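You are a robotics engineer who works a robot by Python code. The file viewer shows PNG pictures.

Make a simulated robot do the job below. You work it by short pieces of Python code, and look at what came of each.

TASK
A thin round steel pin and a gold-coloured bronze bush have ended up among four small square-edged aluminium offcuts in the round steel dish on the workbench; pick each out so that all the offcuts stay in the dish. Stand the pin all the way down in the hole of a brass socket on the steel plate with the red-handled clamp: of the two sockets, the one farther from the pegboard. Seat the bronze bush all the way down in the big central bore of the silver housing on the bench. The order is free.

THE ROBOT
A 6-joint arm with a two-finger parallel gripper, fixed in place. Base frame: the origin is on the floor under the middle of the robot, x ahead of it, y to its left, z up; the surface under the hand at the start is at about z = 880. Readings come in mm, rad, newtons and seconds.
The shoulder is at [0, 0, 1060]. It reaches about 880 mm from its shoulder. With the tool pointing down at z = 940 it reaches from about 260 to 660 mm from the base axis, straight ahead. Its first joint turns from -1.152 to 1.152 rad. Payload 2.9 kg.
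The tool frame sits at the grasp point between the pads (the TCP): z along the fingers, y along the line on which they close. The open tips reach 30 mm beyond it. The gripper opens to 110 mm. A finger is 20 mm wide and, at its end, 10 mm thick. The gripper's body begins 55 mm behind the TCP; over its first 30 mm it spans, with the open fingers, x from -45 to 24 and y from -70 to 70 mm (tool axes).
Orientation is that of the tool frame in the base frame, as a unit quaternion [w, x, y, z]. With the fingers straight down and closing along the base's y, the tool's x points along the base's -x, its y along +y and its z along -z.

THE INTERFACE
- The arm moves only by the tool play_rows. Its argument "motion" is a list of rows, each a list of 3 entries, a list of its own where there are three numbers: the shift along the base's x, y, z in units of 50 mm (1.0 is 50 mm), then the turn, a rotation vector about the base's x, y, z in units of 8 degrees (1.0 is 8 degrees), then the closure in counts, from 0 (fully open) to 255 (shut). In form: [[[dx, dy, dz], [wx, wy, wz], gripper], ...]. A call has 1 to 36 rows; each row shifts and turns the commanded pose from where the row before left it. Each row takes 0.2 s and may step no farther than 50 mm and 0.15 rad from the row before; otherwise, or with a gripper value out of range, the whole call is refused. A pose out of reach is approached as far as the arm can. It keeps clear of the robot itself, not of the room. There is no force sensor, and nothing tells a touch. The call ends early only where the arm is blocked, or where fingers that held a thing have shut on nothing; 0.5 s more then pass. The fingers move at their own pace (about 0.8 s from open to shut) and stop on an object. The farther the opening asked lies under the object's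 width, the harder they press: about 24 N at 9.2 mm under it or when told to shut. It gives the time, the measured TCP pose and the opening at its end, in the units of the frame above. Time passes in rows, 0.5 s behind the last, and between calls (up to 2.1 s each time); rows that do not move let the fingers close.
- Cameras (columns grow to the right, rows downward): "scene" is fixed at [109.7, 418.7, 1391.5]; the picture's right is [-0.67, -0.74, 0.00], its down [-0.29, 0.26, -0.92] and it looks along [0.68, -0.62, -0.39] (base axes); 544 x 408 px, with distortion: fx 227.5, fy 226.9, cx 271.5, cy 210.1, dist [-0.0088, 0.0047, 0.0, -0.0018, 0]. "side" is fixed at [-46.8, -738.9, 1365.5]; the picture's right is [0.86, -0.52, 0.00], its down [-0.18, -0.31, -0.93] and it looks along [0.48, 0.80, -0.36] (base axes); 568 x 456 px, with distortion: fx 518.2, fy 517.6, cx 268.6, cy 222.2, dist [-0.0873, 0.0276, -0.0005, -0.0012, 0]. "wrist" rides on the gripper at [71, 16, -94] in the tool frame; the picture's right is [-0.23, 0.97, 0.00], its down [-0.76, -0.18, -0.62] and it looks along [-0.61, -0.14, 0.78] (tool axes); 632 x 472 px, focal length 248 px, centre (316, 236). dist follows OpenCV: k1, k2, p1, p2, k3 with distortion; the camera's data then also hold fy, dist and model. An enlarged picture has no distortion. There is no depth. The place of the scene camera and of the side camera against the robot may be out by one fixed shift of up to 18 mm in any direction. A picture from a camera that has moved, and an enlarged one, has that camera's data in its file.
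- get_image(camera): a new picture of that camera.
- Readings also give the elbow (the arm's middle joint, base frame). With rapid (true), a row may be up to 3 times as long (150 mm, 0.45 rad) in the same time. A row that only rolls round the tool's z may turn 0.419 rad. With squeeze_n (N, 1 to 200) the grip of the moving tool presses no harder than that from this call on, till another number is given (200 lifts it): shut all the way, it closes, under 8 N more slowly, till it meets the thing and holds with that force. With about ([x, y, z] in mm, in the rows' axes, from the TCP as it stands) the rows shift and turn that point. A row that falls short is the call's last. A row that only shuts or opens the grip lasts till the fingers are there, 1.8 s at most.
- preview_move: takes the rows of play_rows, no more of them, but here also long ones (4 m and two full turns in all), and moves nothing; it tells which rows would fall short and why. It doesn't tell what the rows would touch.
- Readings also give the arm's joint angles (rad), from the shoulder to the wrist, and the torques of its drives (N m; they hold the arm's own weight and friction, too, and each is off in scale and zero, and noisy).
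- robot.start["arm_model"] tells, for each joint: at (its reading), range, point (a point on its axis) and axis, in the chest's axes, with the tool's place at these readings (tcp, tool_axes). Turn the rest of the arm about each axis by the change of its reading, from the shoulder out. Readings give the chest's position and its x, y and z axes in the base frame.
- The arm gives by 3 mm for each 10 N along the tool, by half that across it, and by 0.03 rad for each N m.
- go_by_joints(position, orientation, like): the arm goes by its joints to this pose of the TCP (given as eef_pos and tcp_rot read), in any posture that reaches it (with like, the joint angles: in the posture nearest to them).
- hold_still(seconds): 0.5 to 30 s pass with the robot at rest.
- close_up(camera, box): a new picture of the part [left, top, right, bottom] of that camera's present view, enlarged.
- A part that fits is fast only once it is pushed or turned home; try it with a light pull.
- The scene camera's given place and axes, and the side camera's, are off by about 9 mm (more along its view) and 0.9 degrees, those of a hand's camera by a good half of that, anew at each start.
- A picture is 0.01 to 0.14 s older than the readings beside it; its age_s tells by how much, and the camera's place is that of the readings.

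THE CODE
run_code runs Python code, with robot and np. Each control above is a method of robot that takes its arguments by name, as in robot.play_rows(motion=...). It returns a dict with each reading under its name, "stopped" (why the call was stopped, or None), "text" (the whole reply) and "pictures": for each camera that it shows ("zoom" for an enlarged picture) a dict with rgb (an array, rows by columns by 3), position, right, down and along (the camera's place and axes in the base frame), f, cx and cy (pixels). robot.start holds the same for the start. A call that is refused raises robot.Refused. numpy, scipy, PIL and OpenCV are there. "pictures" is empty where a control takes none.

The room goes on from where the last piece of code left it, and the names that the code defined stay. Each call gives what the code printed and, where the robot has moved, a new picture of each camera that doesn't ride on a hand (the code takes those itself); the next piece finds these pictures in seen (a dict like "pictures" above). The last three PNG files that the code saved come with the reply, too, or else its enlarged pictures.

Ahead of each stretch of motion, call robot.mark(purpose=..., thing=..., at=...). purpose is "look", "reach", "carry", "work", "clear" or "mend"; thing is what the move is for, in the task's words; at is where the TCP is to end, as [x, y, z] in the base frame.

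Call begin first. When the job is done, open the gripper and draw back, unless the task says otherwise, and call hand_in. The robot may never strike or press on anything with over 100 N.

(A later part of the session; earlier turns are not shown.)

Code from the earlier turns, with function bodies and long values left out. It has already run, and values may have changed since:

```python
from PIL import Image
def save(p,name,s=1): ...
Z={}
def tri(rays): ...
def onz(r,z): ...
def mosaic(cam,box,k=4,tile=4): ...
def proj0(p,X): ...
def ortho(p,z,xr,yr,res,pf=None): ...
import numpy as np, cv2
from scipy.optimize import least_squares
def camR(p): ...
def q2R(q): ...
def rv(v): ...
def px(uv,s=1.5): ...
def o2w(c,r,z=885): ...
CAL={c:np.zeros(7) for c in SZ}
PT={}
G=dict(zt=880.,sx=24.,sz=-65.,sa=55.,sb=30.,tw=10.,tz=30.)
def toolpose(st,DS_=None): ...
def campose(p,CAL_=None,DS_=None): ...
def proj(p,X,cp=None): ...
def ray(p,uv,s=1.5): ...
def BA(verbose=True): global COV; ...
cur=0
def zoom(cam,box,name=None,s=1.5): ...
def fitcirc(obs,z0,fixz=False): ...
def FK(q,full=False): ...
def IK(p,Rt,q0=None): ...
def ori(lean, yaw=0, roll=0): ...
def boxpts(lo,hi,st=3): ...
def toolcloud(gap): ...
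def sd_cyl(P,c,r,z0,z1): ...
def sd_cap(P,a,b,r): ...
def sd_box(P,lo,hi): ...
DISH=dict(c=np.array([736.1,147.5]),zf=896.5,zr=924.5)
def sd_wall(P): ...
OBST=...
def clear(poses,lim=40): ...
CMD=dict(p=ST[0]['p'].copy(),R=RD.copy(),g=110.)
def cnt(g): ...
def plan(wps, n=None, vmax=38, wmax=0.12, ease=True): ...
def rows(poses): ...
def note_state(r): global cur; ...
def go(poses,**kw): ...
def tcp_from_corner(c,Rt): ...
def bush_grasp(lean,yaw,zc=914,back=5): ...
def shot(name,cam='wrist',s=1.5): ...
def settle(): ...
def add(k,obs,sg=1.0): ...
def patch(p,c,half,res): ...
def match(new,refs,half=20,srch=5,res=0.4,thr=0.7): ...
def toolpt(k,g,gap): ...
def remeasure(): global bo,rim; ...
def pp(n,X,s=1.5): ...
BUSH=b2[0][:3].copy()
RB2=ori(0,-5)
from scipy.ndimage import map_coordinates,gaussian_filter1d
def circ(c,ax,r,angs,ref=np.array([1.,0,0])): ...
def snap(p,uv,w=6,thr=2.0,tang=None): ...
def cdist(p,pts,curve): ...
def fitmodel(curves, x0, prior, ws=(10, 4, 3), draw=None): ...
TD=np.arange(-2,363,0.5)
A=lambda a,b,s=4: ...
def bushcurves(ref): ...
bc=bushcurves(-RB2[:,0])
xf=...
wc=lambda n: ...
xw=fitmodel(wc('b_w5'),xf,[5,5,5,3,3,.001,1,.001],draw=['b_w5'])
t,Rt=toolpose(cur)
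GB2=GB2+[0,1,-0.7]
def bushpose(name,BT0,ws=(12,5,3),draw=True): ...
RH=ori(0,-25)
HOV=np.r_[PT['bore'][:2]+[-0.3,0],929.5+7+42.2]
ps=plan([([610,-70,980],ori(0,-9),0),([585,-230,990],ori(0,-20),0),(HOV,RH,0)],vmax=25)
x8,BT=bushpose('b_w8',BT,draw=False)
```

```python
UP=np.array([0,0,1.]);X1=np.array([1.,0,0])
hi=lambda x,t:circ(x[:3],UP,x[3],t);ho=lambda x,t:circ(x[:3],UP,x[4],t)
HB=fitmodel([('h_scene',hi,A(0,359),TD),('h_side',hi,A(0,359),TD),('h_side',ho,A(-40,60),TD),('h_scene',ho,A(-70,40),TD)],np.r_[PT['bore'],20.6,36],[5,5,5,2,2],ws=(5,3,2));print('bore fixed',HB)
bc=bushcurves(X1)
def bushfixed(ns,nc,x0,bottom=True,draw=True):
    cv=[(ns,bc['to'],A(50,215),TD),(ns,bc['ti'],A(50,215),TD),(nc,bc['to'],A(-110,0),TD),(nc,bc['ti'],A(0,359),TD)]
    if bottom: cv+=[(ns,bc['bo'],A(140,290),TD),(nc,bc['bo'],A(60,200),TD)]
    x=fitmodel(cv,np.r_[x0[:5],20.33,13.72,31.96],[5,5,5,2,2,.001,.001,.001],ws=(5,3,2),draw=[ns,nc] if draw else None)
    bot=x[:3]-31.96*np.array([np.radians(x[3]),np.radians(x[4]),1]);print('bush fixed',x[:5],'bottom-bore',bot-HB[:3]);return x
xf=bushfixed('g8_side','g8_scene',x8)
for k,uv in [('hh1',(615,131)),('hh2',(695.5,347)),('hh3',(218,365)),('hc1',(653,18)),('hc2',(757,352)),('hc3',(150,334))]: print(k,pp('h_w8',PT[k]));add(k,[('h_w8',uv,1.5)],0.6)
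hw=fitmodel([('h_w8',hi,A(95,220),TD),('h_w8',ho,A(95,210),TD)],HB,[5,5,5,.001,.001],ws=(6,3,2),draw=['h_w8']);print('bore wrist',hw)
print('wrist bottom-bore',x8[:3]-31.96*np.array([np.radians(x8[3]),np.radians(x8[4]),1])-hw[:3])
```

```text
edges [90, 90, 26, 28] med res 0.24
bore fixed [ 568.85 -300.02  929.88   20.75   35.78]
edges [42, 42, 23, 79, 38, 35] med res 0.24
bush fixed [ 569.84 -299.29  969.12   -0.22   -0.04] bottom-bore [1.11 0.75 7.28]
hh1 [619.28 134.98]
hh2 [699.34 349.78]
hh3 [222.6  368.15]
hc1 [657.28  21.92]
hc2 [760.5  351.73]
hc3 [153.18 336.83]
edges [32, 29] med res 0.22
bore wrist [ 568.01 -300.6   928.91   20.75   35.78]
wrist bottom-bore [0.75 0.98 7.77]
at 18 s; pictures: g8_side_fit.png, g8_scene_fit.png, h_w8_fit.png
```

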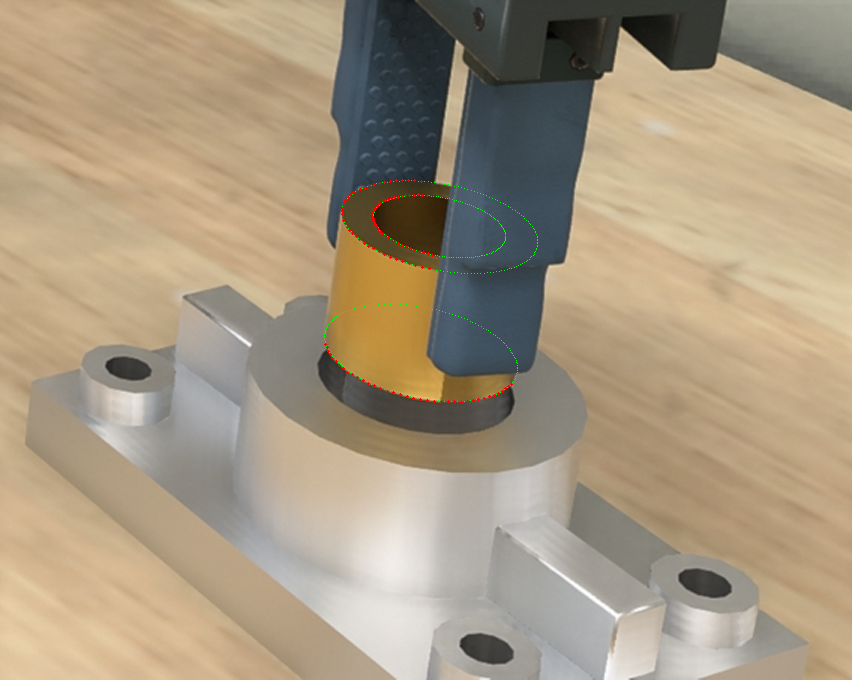

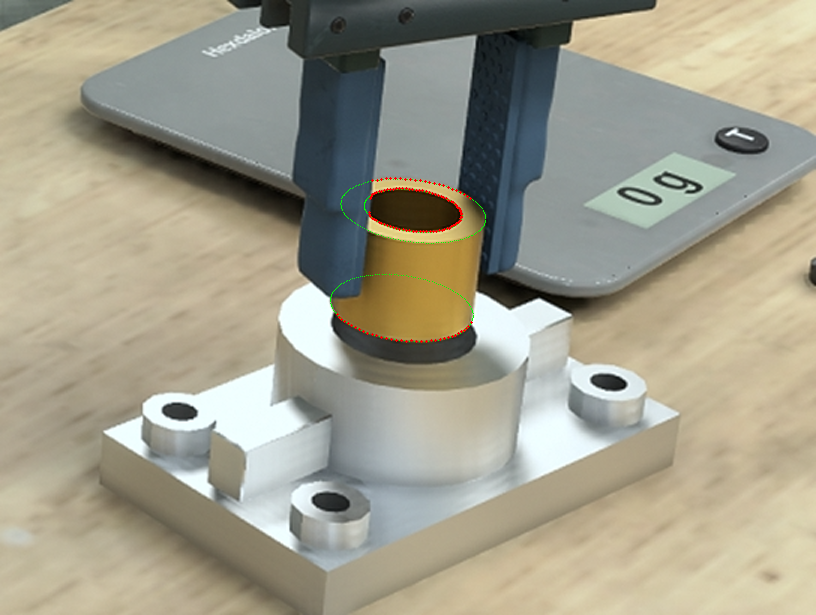

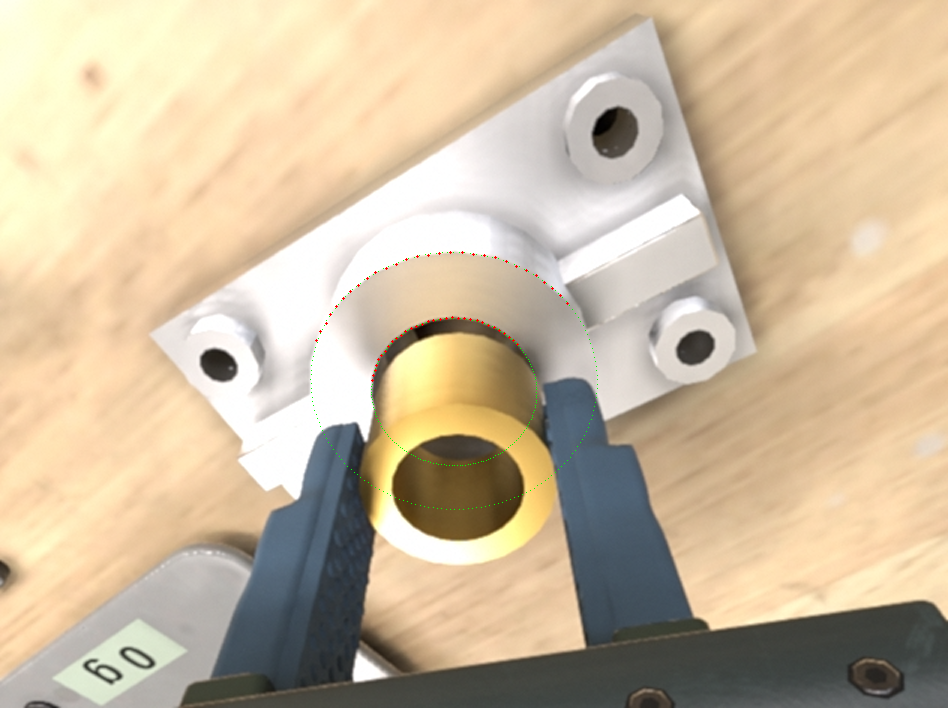

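```python
def step(d,n=2,g=None,dR=None,**kw):
    p=CMD['p'].copy();R0=CMD['R'];g=CMD['g'] if g is None else g
    return go([(p+np.array(d,float)*(i+1)/n,R0 if dR is None else rv(np.radians(dR)*(i+1)/n)@R0,g) for i in range(n)],**kw)
r=step([-1.0,-0.85,-5.3],2);settle()
def bushcheck(dz,bottom=True,draw=True):
    global xf
    zoom('side',[400,270,520,366],f'g{cur}_side',0);zoom('scene',[305,208,365,253],f'g{cur}_scene',0)
    xf=bushfixed(f'g{cur}_side',f'g{cur}_scene',np.r_[HB[:2],xf[2]+dz,0,0],bottom,draw)
bushcheck(-5.3)
zoom('wrist',[230,120,410,254],'h_w9')
```

```text
st 9 stopped None pos [ 567.1 -301.8  971.8] err [-0.38 -0.86 -1.6 ] rot err [-0.05 -0.22 -0.18] gap 40.2 
 q [0.489, 1.037, 0.0, 0.784, 0.0, 1.318, -0.051] tau [-0.19, -19.43, 0.39, -6.31, 0.09, -0.04, 0.0] t 18.7
settled pos [ 568.25 -301.02  971.99] shift [1.15 0.78 0.19] err [ 0.77 -0.08 -1.41] rot err [-0.17 -0.35 -0.02]
edges [42, 42, 23, 82, 38, 30] med res 0.24
bush fixed [ 568.07 -300.62  962.06   -0.1     0.15] bottom-bore [-0.72 -0.69  0.22]
at 19 s; pictures: scene, side, g9_side_fit.png, g9_scene_fit.png, h_w9.png
```

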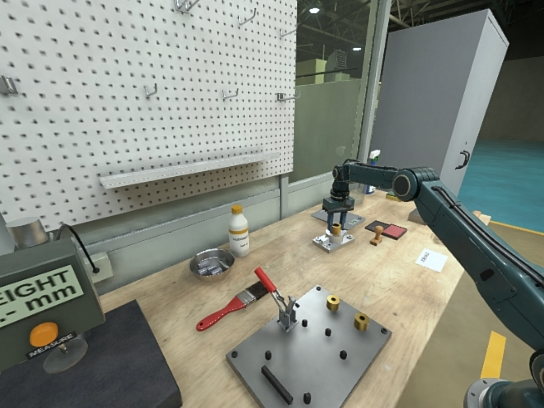

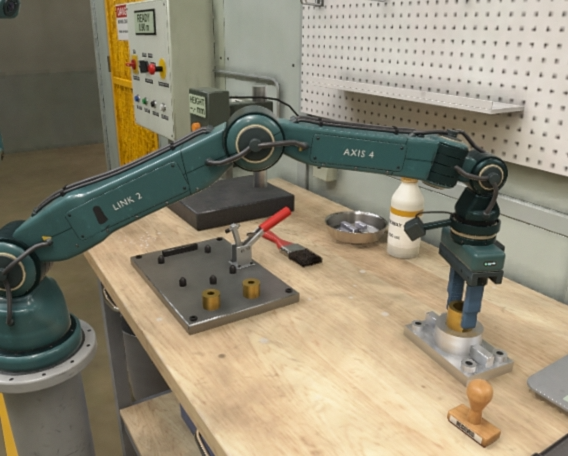

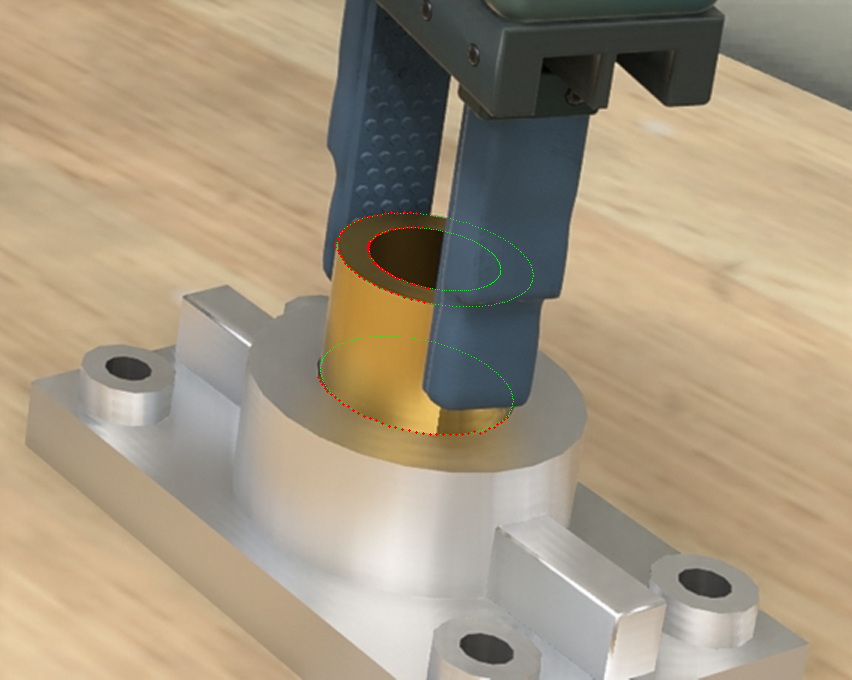

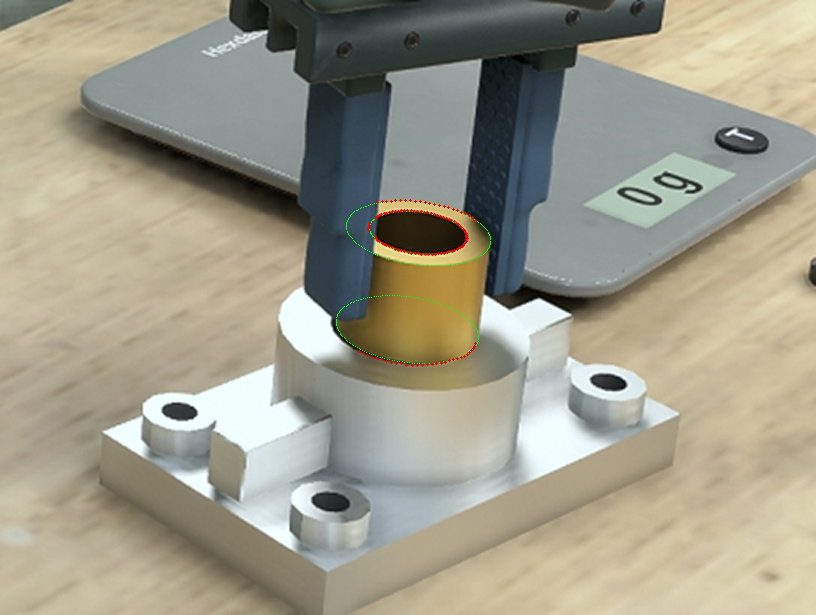

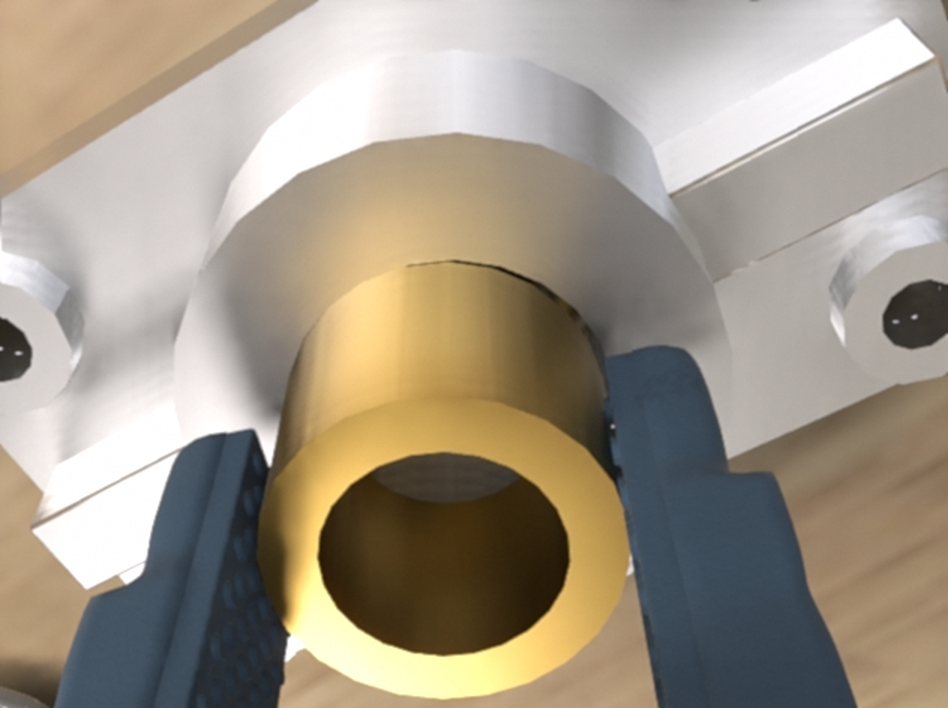

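```python
p=CMD['p'].copy()
r=go([(p+[0.5,0.45,-0.3],RH,0),(p+[0.6,0.55,-1.2],RH,0),(p+[0.6,0.55,-2.8],RH,0)]);settle()
bushcheck(-1,False,False)
zoom('wrist',[230,120,410,254],'h_w10');x10,BT=bushpose('b_w10',BT,draw=False)
```

```text
st 10 stopped None pos [ 568.  -300.5  970.4] err [-0.08 -0.11 -0.2 ] rot err [-0.05 -0.22 -0.18] gap 40.2 
 q [0.487, 1.04, 0.0, 0.782, 0.0, 1.316, -0.049] tau [-0.27, -19.85, 0.41, -6.26, 0.04, -0.04, 0.05] t 19.7
settled pos [ 567.71 -299.95  970.11] shift [-0.29  0.55 -0.29] err [-0.36  0.44 -0.49] rot err [-0.06 -0.26 -0.12]
edges [42, 42, 24, 81] med res 0.17
bush fixed [ 568.82 -300.05  960.2    -0.28    0.09] bottom-bore [ 0.13 -0.08 -1.64]
edges [83, 90, 33, 15] med res 0.49
bush [ 568.09 -300.1   959.68   -0.06    0.16] in tool [-0.35  0.02 10.43]
at 20 s; pictures: scene, side, h_w10.png
```

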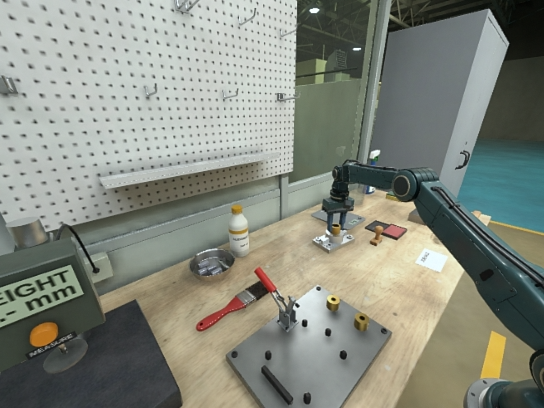

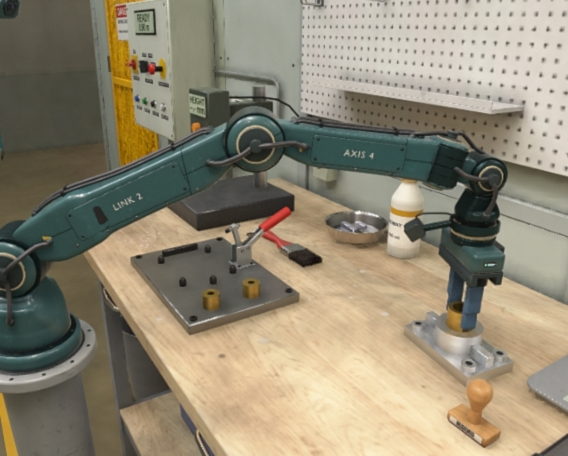

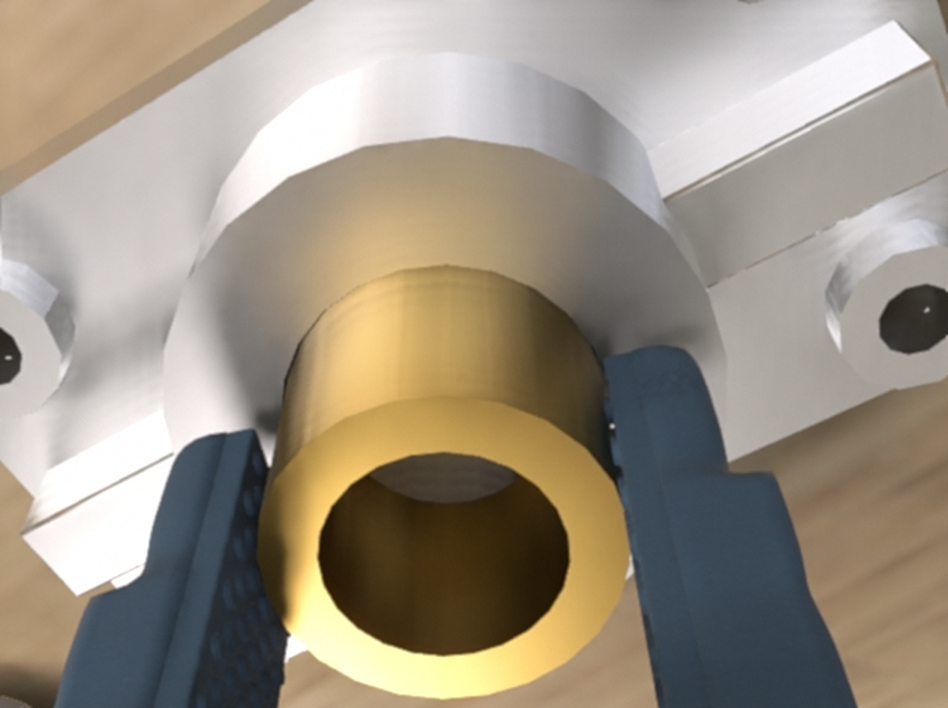

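```python
r=step([0,0,-9],3);settle()
bushcheck(-9,False,True)
zoom('wrist',[230,120,410,254],'h_w11')
```

```text
st 11 stopped None pos [ 568.9 -300.5  962.3] err [ 0.82 -0.11  0.7 ] rot err [-0.02 -0.11 -0.29] gap 40.2 
 q [0.485, 1.054, 0.0, 0.782, 0.003, 1.306, -0.049] tau [-1.21, -18.94, 0.47, -7.19, -0.04, -0.39, -0.01] t 20.7
settled pos [ 568.99 -300.51  960.61] shift [ 0.09 -0.01 -1.69] err [ 0.91 -0.12 -0.99] rot err [-0.09 -0.14 -0.03]
edges [42, 42, 23, 79] med res 0.21
bush fixed [ 569.83 -300.12  951.36   -0.05    0.03] bottom-bore [  1.01  -0.12 -10.48]
at 21 s; pictures: scene, side, g11_side_fit.png, g11_scene_fit.png, h_w11.png
```

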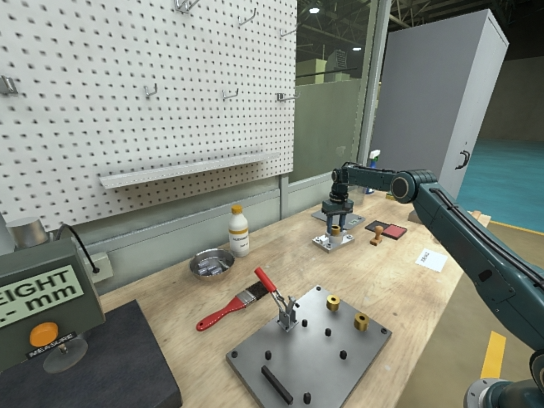

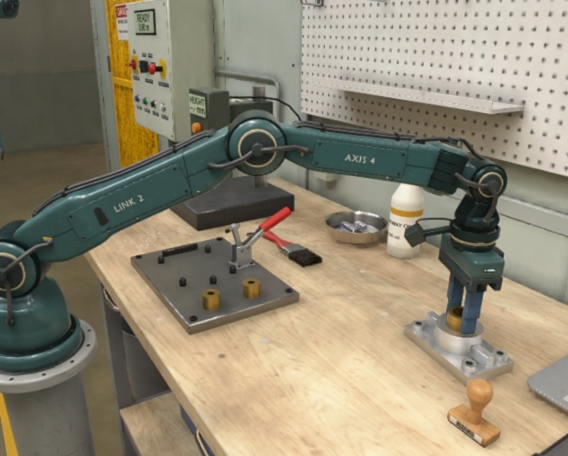

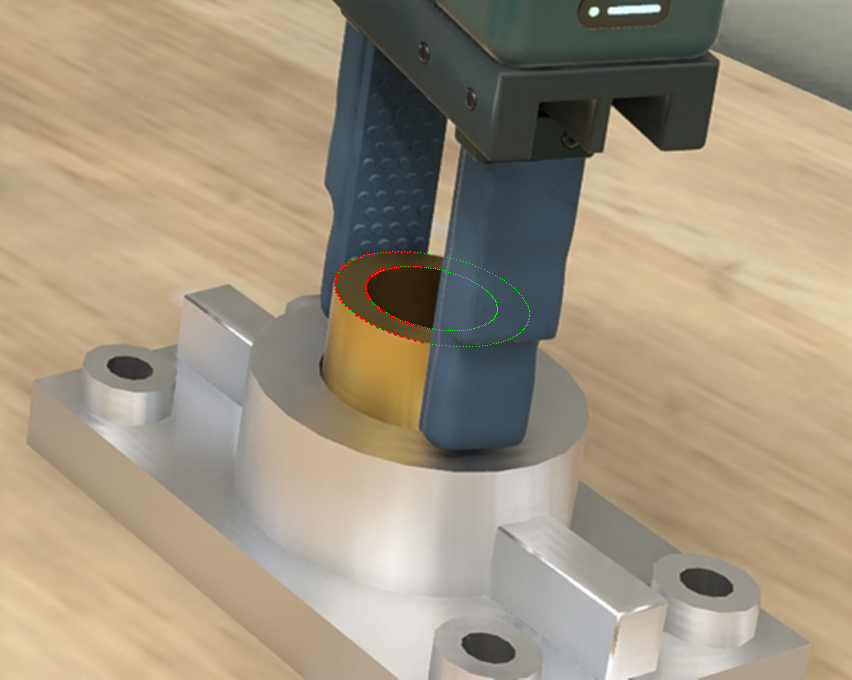

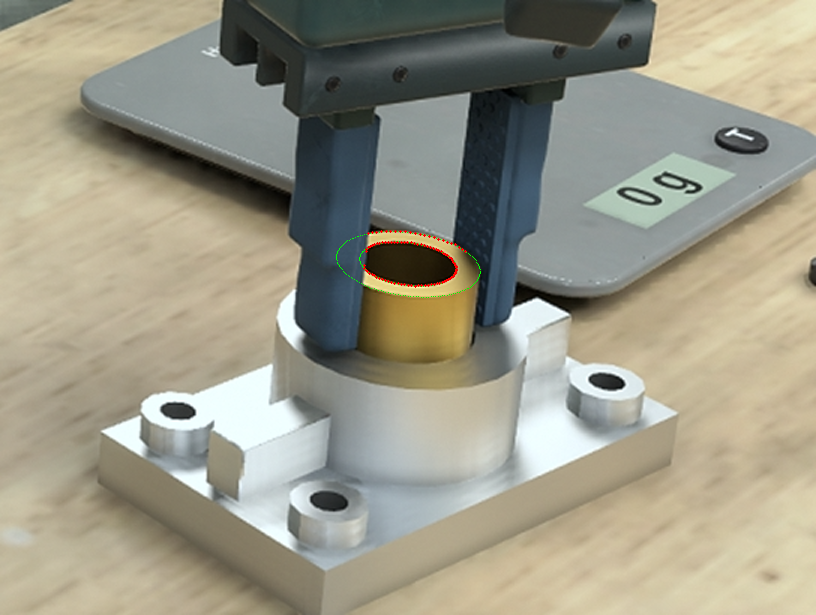

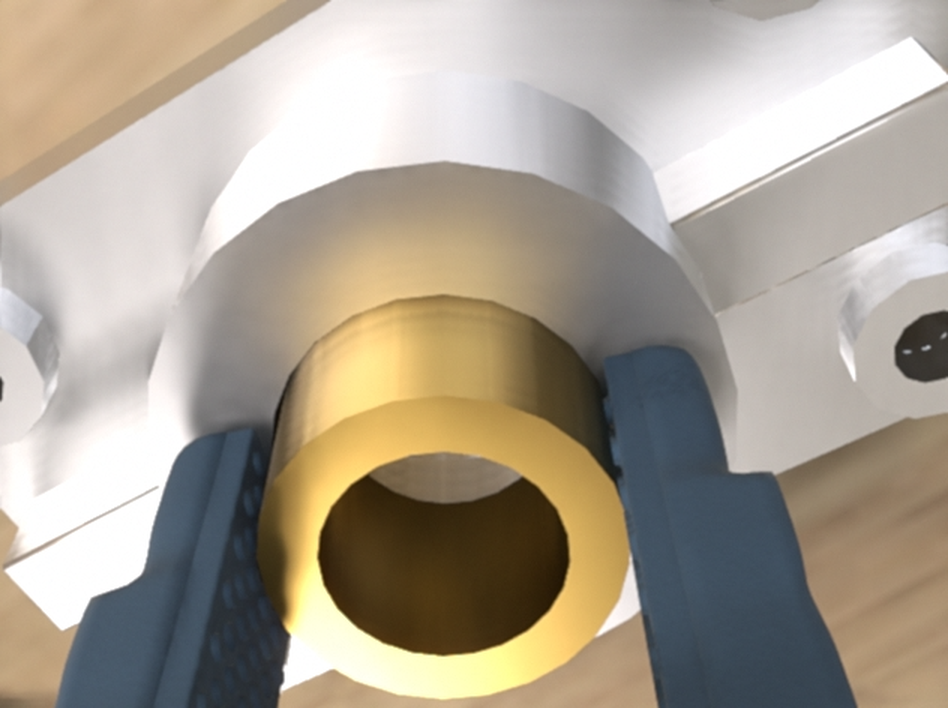

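```python
robot.mark(purpose='carry',thing='bronze bush',at=CMD['p'].tolist())
r=step([0,0,0],1,g=47);settle()
zoom('side',[400,270,520,366],'g12_side');zoom('scene',[305,208,365,253],'g12_scene');zoom('wrist',[230,120,410,254],'h_w12')
```

```text
st 12 stopped None pos [ 569.2 -299.6  962. ] err [1.12 0.79 0.4 ] rot err [-0.02 -0.11 -0.18] gap 47.4 
 q [0.483, 1.054, 0.0, 0.778, 0.005, 1.307, -0.049] tau [0.1, -18.58, 0.41, -5.62, -0.06, -0.05, 0.07] t 21.4
settled pos [ 569.64 -299.19  960.7 ] shift [ 0.44  0.41 -1.3 ] err [ 1.56  1.2  -0.9 ] rot err [-0.12 -0.   -0.06]
at 21 s; pictures: scene, side, g12_side.png, g12_scene.png, h_w12.png
```

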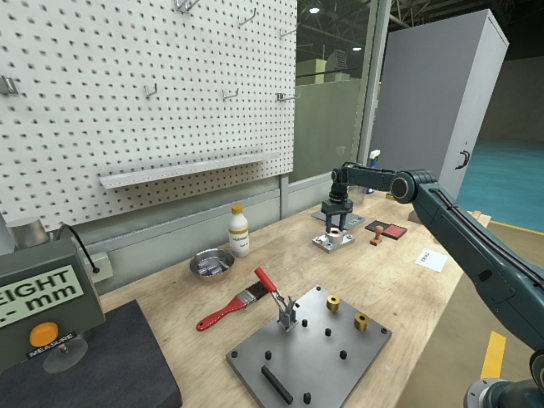

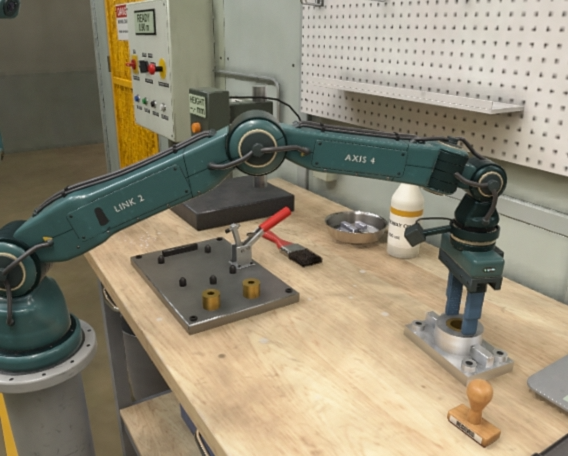

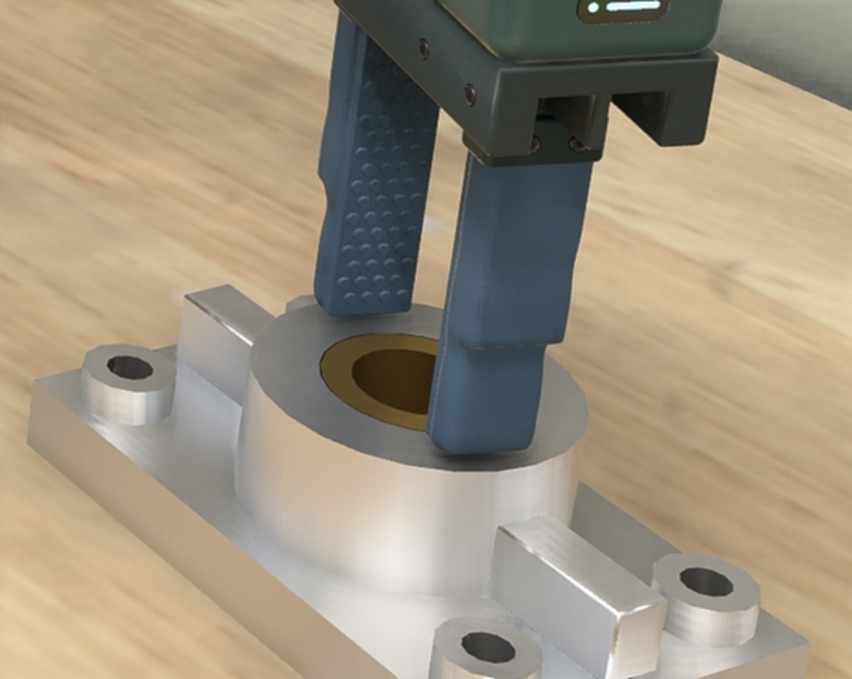

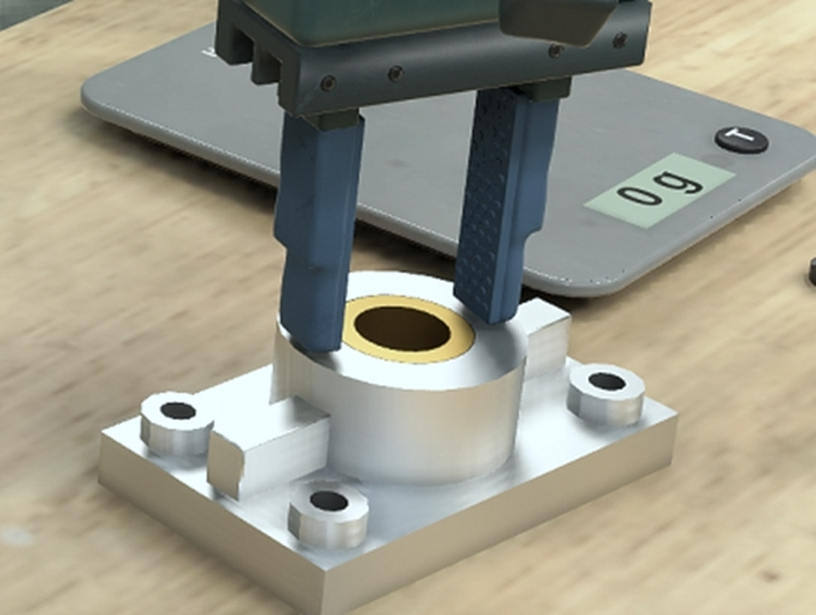

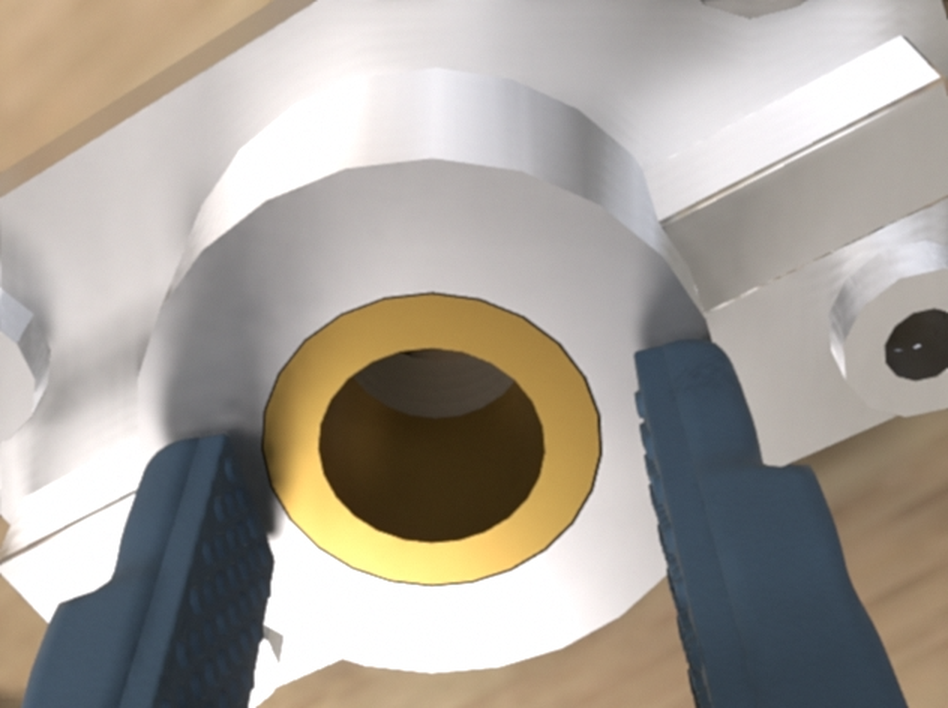

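```python
hw=fitmodel([('h_w12',ho,np.r_[A(95,210),A(-60,-10)],TD)],HB,[5,5,5,.001,.001],ws=(10,3,2));print('face',hw)
xb=fitmodel([('h_w12',bc['ti'],A(0,359),TD),('h_w12',bc['bi'],A(-70,0),TD)],np.r_[hw[:3],0,0,20.33,13.82,31.96],[5,5,5,2,2,.001,.001,.001],ws=(6,3,2));print('bush',xb,xb[:3]-hw[:3])
for z in [897,898,899]: print(z,[round(float(np.linalg.norm(onz(ray('h_w',uv),z)[:2]-HB[:2])),1) for uv in [(375,405),(420,415),(460,408)]])
fl=fitmodel([('h_w',lambda x,t:circ(np.r_[HB[:2],x[0]],UP,20.75,t),A(-70,10),TD)],[898],[5],ws=(5,3),draw=['h_w']);print('bore floor',fl,'depth',HB[2]-fl[0])
```

```text
edges [40] med res 0.27
face [ 568.5  -300.22  928.72   20.75   35.78]
edges [90, 18] med res 0.23
bush [ 568.63 -300.46  927.97   -0.03    0.06   20.33   13.82   31.96] [ 0.13 -0.24 -0.74]
897 [21.9, 21.8, 21.3]
898 [20.9, 20.8, 20.6]
899 [20.0, 19.9, 19.9]
edges [16] med res 0.04
bore floor [897.91] depth 31.964594168832605
at 21 s; pictures: h_w_fit.png
```

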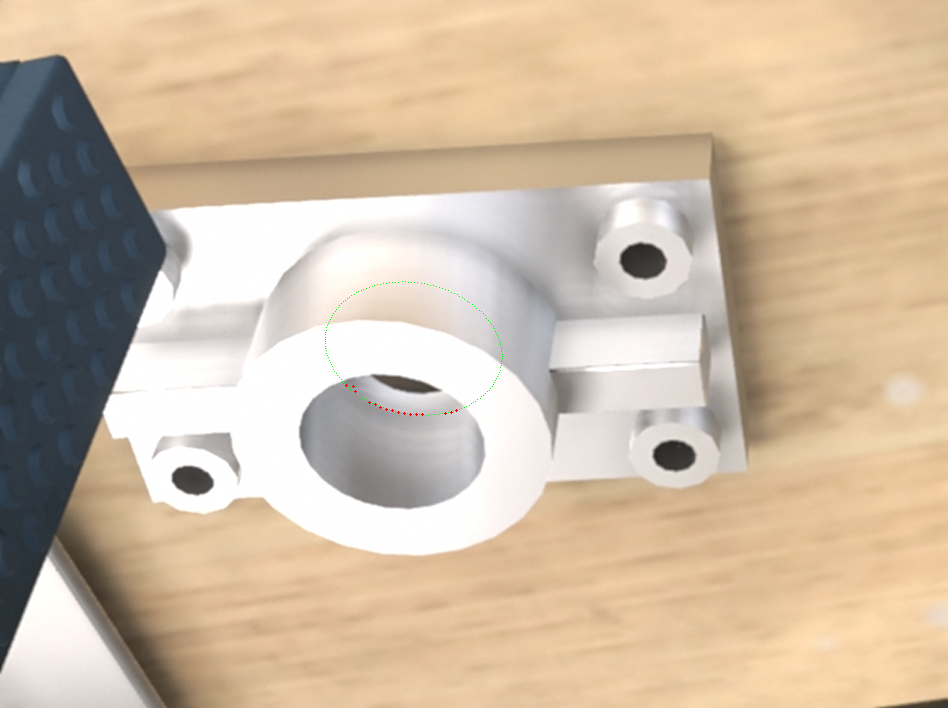

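```python
SP=np.array([.6,.6,.6,.002,.002,.002]);BA(False);print(G['zt'],PT['sockA'],CAL['wrist'])
remeasure()
def pinaxis(x): 
    a=np.radians(x[3]);e=np.radians(x[4]);return np.array([np.cos(a)*np.cos(e),np.sin(a)*np.cos(e),np.sin(e)])
def sil(n,sgn,axf=pinaxis):
    def f(x,t):
        o=campose(Z[n])[0];a=axf(x);v=o-x[:3];v=v-a*(v@a);d=np.linalg.norm(v);v/=d;w=np.cross(a,v);r=x[5]
        return x[:3]+np.outer(t,a)+r*(r/d*v+sgn*np.sqrt(1-(r/d)**2)*w)
    return f
endc=lambda x,t:circ(x[:3],pinaxis(x),x[6],t,UP)
LD=np.arange(-5,70,0.25)
zoom('scene',[203,248,237,274],'pin_scene',0)
xp=fitmodel([('pin_w1',sil('pin_w1',1),A(4,55,1),LD),('pin_w1',sil('pin_w1',-1),A(4,55,1),LD),('pin_w1',endc,A(0,359,8),TD),
  ('d_w2',sil('d_w2',1),A(4,55,1),LD),('d_w2',sil('d_w2',-1),A(4,55,1),LD),('pin_scene',sil('pin_scene',1),A(6,55,1),LD),('pin_scene',sil('pin_scene',-1),A(6,55,1),LD)],
  [693.2,118.7,899.6,0.5,0,6.1,5.2],[3,3,3,3,.01,1,1],ws=(8,4,3),draw=['pin_w1','pin_scene']);print(xp)
for lean in [-55,-60,-65,-70]:
    for yaw in [0,-20,-40,-50,-60,-70,-80,-90,-100,-110,-120]:
        Rt=ori(lean,yaw);p=PT['sockA']+[0,0,26]-Rt@[8,0,25];q,e=IK(p,Rt,[0.4,0.7,0,1.9,-0.9,1.2,0.5]);q2,e2=IK(p+[0,0,35],Rt,q)
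        if e<3: print(lean,yaw,q,round(e,1),q2,round(e2,1))
```

```text
879.9310168955706 [290.42   0.35 924.96] [  1.07  -1.64 -15.94   0.     0.    -0.01   0.  ]
bush outer (array([773.28, 129.46, 925.82,  20.21]), 0.24)
rim (array([741.15, 150.22, 921.05,  75.51]), 0.81)
floor (array([739.04, 150.9 , 893.59,  63.07]), 0.21)
pin near end (array([692.92, 118.73, 900.34]), [0.3, 0.3])
edges [34, 45, 39, 48, 48, 31, 40] med res 0.68
[693.08 118.98 899.89   0.12   0.     5.61   4.91]
-55 0 [ 0.    0.75  0.    1.76 -0.01  1.59  0.01] 0.0 [ 0.02  0.68  0.    1.75 -0.18  1.67  0.17] 0.1
-55 -20 [ 0.26  0.85  0.    1.7  -1.31  1.5   1.36] 0.0 [ 0.27  0.78  0.    1.71 -1.47  1.5   1.52] 11.1
-55 -40 [ 0.4   0.8   0.    1.8  -1.2   1.31  1.37] 0.0 [ 0.41  0.77  0.    1.77 -1.47  1.33  1.63] 1.0
-55 -50 [ 0.47  0.77  0.    1.88 -1.15  1.21  1.36] 0.0 [ 0.47  0.72  0.    1.85 -1.35  1.24  1.57] 0.0
-55 -60 [ 0.53  0.73  0.    1.96 -1.1   1.1   1.36] 0.0 [ 0.54  0.68  0.    1.94 -1.25  1.14  1.53] 0.0
-55 -70 [ 0.6   0.7   0.    2.05 -1.05  0.99  1.37] 0.0 [ 0.61  0.63  0.    2.03 -1.18  1.03  1.5 ] 0.0
-55 -80 [ 0.66  0.66  0.    2.14 -1.02  0.87  1.37] 0.0 [ 0.67  0.58  0.    2.13 -1.12  0.92  1.49] 0.0
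-55 -90 [ 0.72  0.62  0.    2.25 -0.99  0.74  1.37] 0.0 [ 0.73  0.54  0.    2.23 -1.07  0.8   1.49] 0.0
-55 -100 [ 0.78  0.59  0.    2.35 -0.96  0.61  1.38] 0.0 [ 0.79  0.49  0.    2.34 -1.03  0.68  1.49] 0.0
-55 -110 [ 0.84  0.56  0.    2.46 -0.94  0.47  1.38] 0.0 [ 0.85  0.45  0.    2.45 -1.    0.55  1.49] 0.0
-55 -120 [ 0.89  0.54  0.    2.57 -0.94  0.33  1.39] 1.8 [ 0.9   0.41  0.    2.56 -0.98  0.4   1.5 ] 0.0
-60 0 [ 0.05  0.82  0.    1.7  -0.47  1.68  0.44] 0.0 [-0.    0.73  0.    1.71  0.01  1.74 -0.01] 0.0
-60 -40 [ 0.41  0.89  0.    1.73 -1.47  1.32  1.61] 0.3 [ 0.42  0.79  0.    1.78 -1.47  1.32  1.62] 13.4
-60 -50 [ 0.48  0.85  0.    1.82 -1.33  1.22  1.52] 0.0 [ 0.49  0.78  0.    1.82 -1.47  1.23  1.67] 4.6
-60 -60 [ 0.55  0.81  0.    1.91 -1.23  1.12  1.46] 0.0 [ 0.56  0.75  0.    1.89 -1.39  1.14  1.63] 0.0
-60 -70 [ 0.62  0.76  0.    2.01 -1.16  1.01  1.43] 0.0 [ 0.63  0.7   0.    2.   -1.29  1.04  1.57] 0.0
-60 -80 [ 0.69  0.73  0.    2.12 -1.11  0.89  1.4 ] 0.0 [ 0.69  0.65  0.    2.11 -1.21  0.93  1.53] 0.0
-60 -90 [ 0.75  0.69  0.    2.22 -1.06  0.76  1.38] 0.0 [ 0.76  0.6   0.    2.22 -1.14  0.81  1.5 ] 0.0
-60 -100 [ 0.82  0.66  0.    2.34 -1.03  0.63  1.36] 0.0 [ 0.82  0.56  0.    2.33 -1.1   0.68  1.47] 0.0
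-60 -110 [ 0.88  0.63  0.    2.45 -1.01  0.48  1.34] 0.0 [ 0.88  0.52  0.    2.45 -1.06  0.55  1.45] 0.0
-60 -120 [ 0.93  0.62  0.    2.57 -1.    0.34  1.32] 1.1 [ 0.94  0.49  0.    2.57 -1.04  0.41  1.44] 0.0
-65 0 [-0.    0.85  0.    1.68  0.01  1.74 -0.01] 0.0 [-0.    0.78  0.    1.68  0.01  1.81 -0.  ] 0.0
-65 -60 [ 0.57  0.88  0.    1.87 -1.38  1.13  1.58] 0.0 [ 0.57  0.8   0.    1.88 -1.47  1.13  1.68] 5.5
-65 -70 [ 0.64  0.83  0.    1.98 -1.27  1.02  1.5 ] 0.0 [ 0.64  0.77  0.    1.97 -1.4   1.04  1.64] 0.0
-65 -80 [ 0.71  0.79  0.    2.09 -1.2   0.9   1.44] 0.0 [ 0.71  0.72  0.    2.08 -1.29  0.93  1.56] 0.0
-65 -90 [ 0.78  0.76  0.    2.2  -1.14  0.78  1.39] 0.0 [ 0.78  0.67  0.    2.2  -1.22  0.82  1.51] 0.0
-65 -100 [ 0.84  0.73  0.    2.32 -1.1   0.64  1.35] 0.0 [ 0.85  0.63  0.    2.32 -1.16  0.69  1.46] 0.0
-65 -110 [ 0.91  0.71  0.    2.44 -1.07  0.5   1.31] 0.0 [ 0.92  0.59  0.    2.44 -1.12  0.56  1.42] 0.0
-65 -120 [ 0.97  0.7   0.    2.56 -1.05  0.35  1.26] 0.0 [ 0.98  0.57  0.    2.57 -1.1   0.41  1.38] 0.0
-70 0 [-0.    0.9   0.    1.64  0.01  1.81 -0.  ] 0.0 [-0.    0.83  0.    1.65  0.    1.88 -0.  ] 0.0
-70 -70 [ 0.65  0.91  0.    1.94 -1.39  1.03  1.57] 0.0 [ 0.65  0.82  0.    1.96 -1.47  1.03  1.67] 4.0
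-70 -80 [ 0.72  0.86  0.    2.06 -1.29  0.91  1.48] 0.0 [ 0.73  0.79  0.    2.06 -1.38  0.94  1.6 ] 0.0
-70 -90 [ 0.79  0.83  0.    2.18 -1.21  0.79  1.41] 0.0 [ 0.8   0.74  0.    2.18 -1.29  0.82  1.52] 0.0
-70 -100 [ 0.87  0.8   0.    2.3  -1.16  0.66  1.35] 0.0 [ 0.87  0.7   0.    2.3  -1.23  0.7   1.45] 0.0
-70 -110 [ 0.94  0.78  0.    2.42 -1.13  0.52  1.28] 0.0 [ 0.94  0.67  0.    2.43 -1.18  0.57  1.39] 0.0
-70 -120 [ 1.    0.78  0.    2.55 -1.11  0.37  1.21] 0.0 [ 1.01  0.65  0.    2.56 -1.15  0.42  1.32] 0.0
at 21 s; pictures: pin_w1_fit.png, pin_scene_fit.png
```

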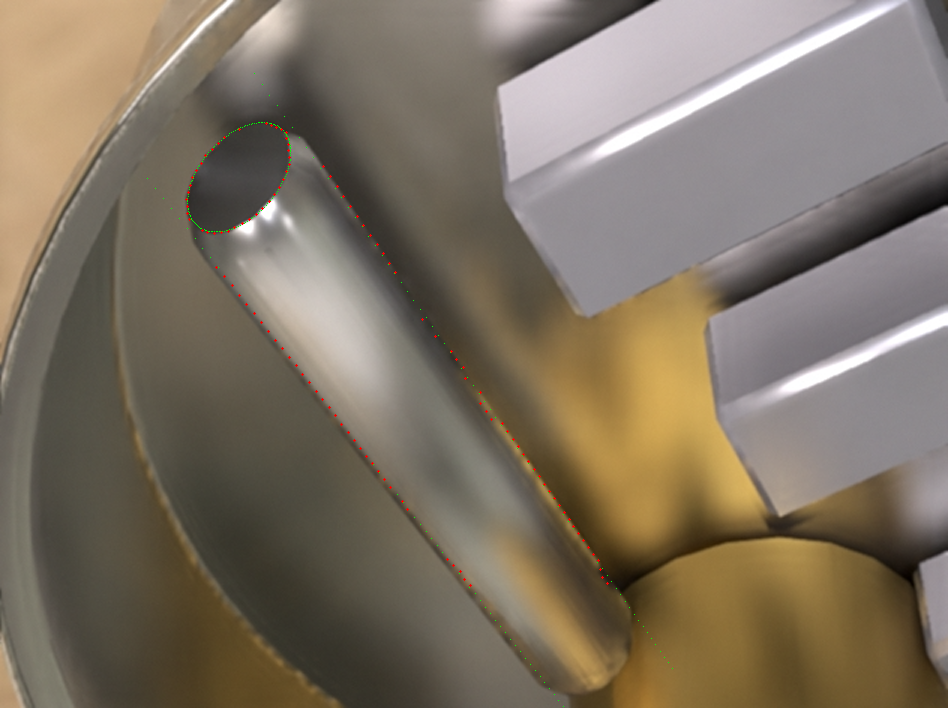

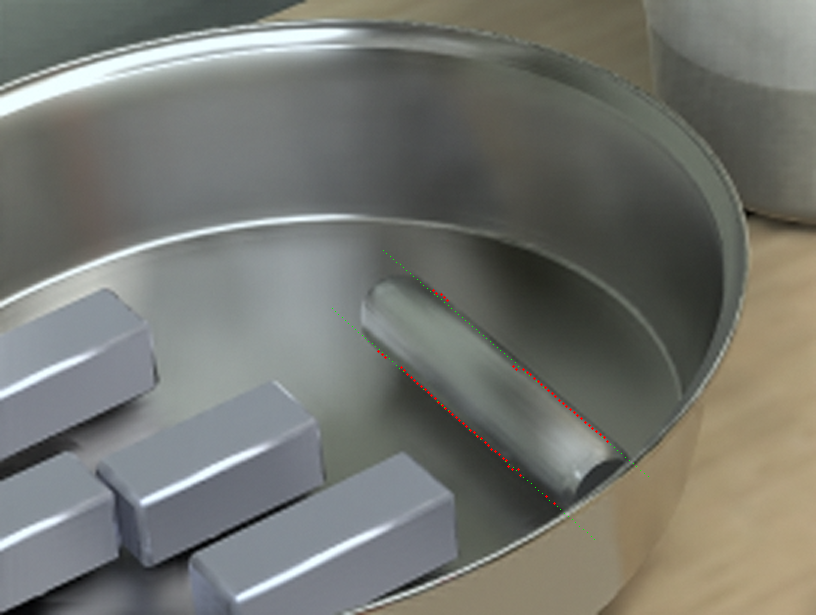

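```python
PIN0=np.array([693.0,118.9,899.6])
for L in [59,60,61,62]:
    print(L,pp('pin_w1',PIN0+[L-1,0,6]),pp('pin_w1',PIN0+[L,0,5]),pp('pin_scene',PIN0+[L-1,0,6]),pp('pin_scene',PIN0+[L-1,6,0]))
print('rim inner',fitcirc([('d_w1',1.5,[(132,430),(820,330),(530,107),(440,657),(250,207),(750,180)]),('d1_side',2,[(68,345),(1035,390)]),('d1_scene',2,[(92,470),(965,320)])],918))
OBST['pin']=lambda P:sd_cap(P,PIN0+[2,0,0],PIN0+[58,0,0],6)
DISH.update(c=np.array([740.0,150.5]),zf=893.4,zr=921.0)
for lean in [18,22,26,30]:
    for xl in [707,710,714]:
        Rt=ori(lean,0);g=tcp_from_corner([xl,118.9,894.2],Rt)
        print(lean,xl,IK(g,Rt)[0],round(IK(g+[0,0,40],Rt)[0][3],2),{k:v for k,v in clear([(g+[0,0,d],Rt,17.5) for d in range(0,50,3)],40).items() if v<5 and k[1] not in('pin','floor') or k[0] in('cam','body')})
for z in [897,899,901,903]: print(z,[round(float(np.linalg.norm(onz(ray('sock_w',uv),z)[:2]-PT['sockA'][:2])),1) for uv in [(291,100),(294,113),(291,128),(286,137)]])
```

```text
59 [584.81 684.14] [588.43 682.1 ] [392.12 279.58] [360.91 328.99]
60 [589.42 690.22] [593.01 688.15] [388.72 276.64] [357.53 326.01]
61 [594.   696.24] [597.55 694.16] [385.33 273.72] [354.17 323.04]
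62 [598.55 702.23] [602.06 700.12] [381.95 270.8 ] [350.8  320.07]
rim inner (array([740.07, 150.54, 920.21,  70.98]), 0.34)
18 707 [-0.19  1.16  0.    0.7   0.1   0.97  0.1 ] 0.65 {('f+', 'o4'): 0.9, ('f-', 'wall'): 1.6, ('body', 'bottle'): 11.5, ('cam', 'handle'): 31.3}
18 710 [-0.19  1.18  0.    0.67  0.11  0.98  0.09] 0.61 {('f+', 'o4'): 0.9, ('f-', 'wall'): 3.3, ('body', 'bottle'): 9.2, ('cam', 'handle'): 34.2}
18 714 [-0.19  1.2   0.    0.62  0.11  1.01  0.09] 0.55 {('f+', 'o4'): 0.9, ('body', 'bottle'): 6.2, ('cam', 'handle'): 38.1}
22 707 [-0.2   1.1   0.    0.86  0.11  0.81  0.11] 0.82 {('f+', 'o4'): 0.9, ('f-', 'wall'): 0.5, ('body', 'bottle'): 17.2, ('cam', 'handle'): 22.9}
22 710 [-0.2   1.11  0.    0.83  0.11  0.82  0.1 ] 0.79 {('f+', 'o4'): 0.9, ('f-', 'wall'): 2.2, ('body', 'bottle'): 14.7, ('cam', 'handle'): 25.9}
22 714 [-0.19  1.13  0.    0.79  0.11  0.84  0.1 ] 0.75 {('f+', 'o4'): 0.9, ('f-', 'wall'): 4.3, ('body', 'bottle'): 11.4, ('cam', 'handle'): 29.8}
26 707 [-0.2   1.05  0.    0.98  0.11  0.67  0.11] 0.95 {('f+', 'o4'): 0.9, ('f-', 'wall'): -0.6, ('body', 'bottle'): 23.1, ('cam', 'handle'): 16.1}
26 710 [-0.2   1.06  0.    0.96  0.11  0.68  0.11] 0.92 {('f+', 'o4'): 0.9, ('f-', 'wall'): 1.1, ('body', 'bottle'): 20.5, ('cam', 'handle'): 19.0}
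26 714 [-0.2   1.07  0.    0.93  0.11  0.69  0.11] 0.89 {('f+', 'o4'): 0.9, ('f-', 'wall'): 3.3, ('body', 'bottle'): 17.1, ('cam', 'handle'): 22.8}
30 707 [-0.21  1.01  0.    1.08  0.12  0.53  0.12] 1.06 {('f+', 'o4'): 0.9, ('f-', 'wall'): -0.7, ('body', 'bottle'): 29.4, ('cam', 'handle'): 9.8}
30 710 [-0.21  1.02  0.    1.06  0.12  0.54  0.12] 1.04 {('f+', 'o4'): 0.9, ('f-', 'wall'): -0.1, ('body', 'bottle'): 26.7, ('body', 'wall'): 39.2, ('cam', 'handle'): 12.7}
30 714 [-0.21  1.03  0.    1.04  0.12  0.55  0.11] 1.01 {('f+', 'o4'): 0.9, ('f-', 'wall'): 2.2, ('body', 'bottle'): 23.2, ('body', 'wall'): 38.0, ('cam', 'handle'): 16.6}
897 [7.0, 7.7, 8.0, 8.0]
899 [6.4, 6.9, 7.3, 7.4]
901 [5.8, 6.2, 6.6, 6.8]
903 [5.2, 5.4, 5.9, 6.2]
at 21 s; pictures: none, as the robot has not moved
```

```python
p=CMD['p'].copy();PR=np.array([p[0]+0.2,p[1]+0.2,956.0])
robot.mark(purpose='work',thing='bronze bush',at=PR.tolist())
r=go([(p+[0,0,2],RH,40),(p+[0,0,3],RH,13),(p+[0,0,3],RH,13),(p+[0,0,0],RH,13),(PR+[0,0,2.5],RH,13),(PR,RH,13)]);settle()
zoom('side',[400,270,520,366],'g13_side');zoom('wrist',[230,120,410,254],'h_w13')
```

```text
st 13 stopped None pos [ 568.2 -301.7  959.8] err [-0.08 -1.51  3.8 ] rot err [ 0.    0.   -0.07] gap 13.4 
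 q [0.485, 1.054, 0.0, 0.787, 0.0, 1.3, -0.047] tau [-0.3, -14.22, 0.39, -3.91, 0.1, -0.39, 0.0] t 23.1
settled pos [ 568.83 -300.67  958.51] shift [ 0.63  1.03 -1.29] err [ 0.55 -0.48  2.51] rot err [-0.02 -0.09 -0.01]
at 23 s; pictures: scene, side, g13_side.png, h_w13.png
```

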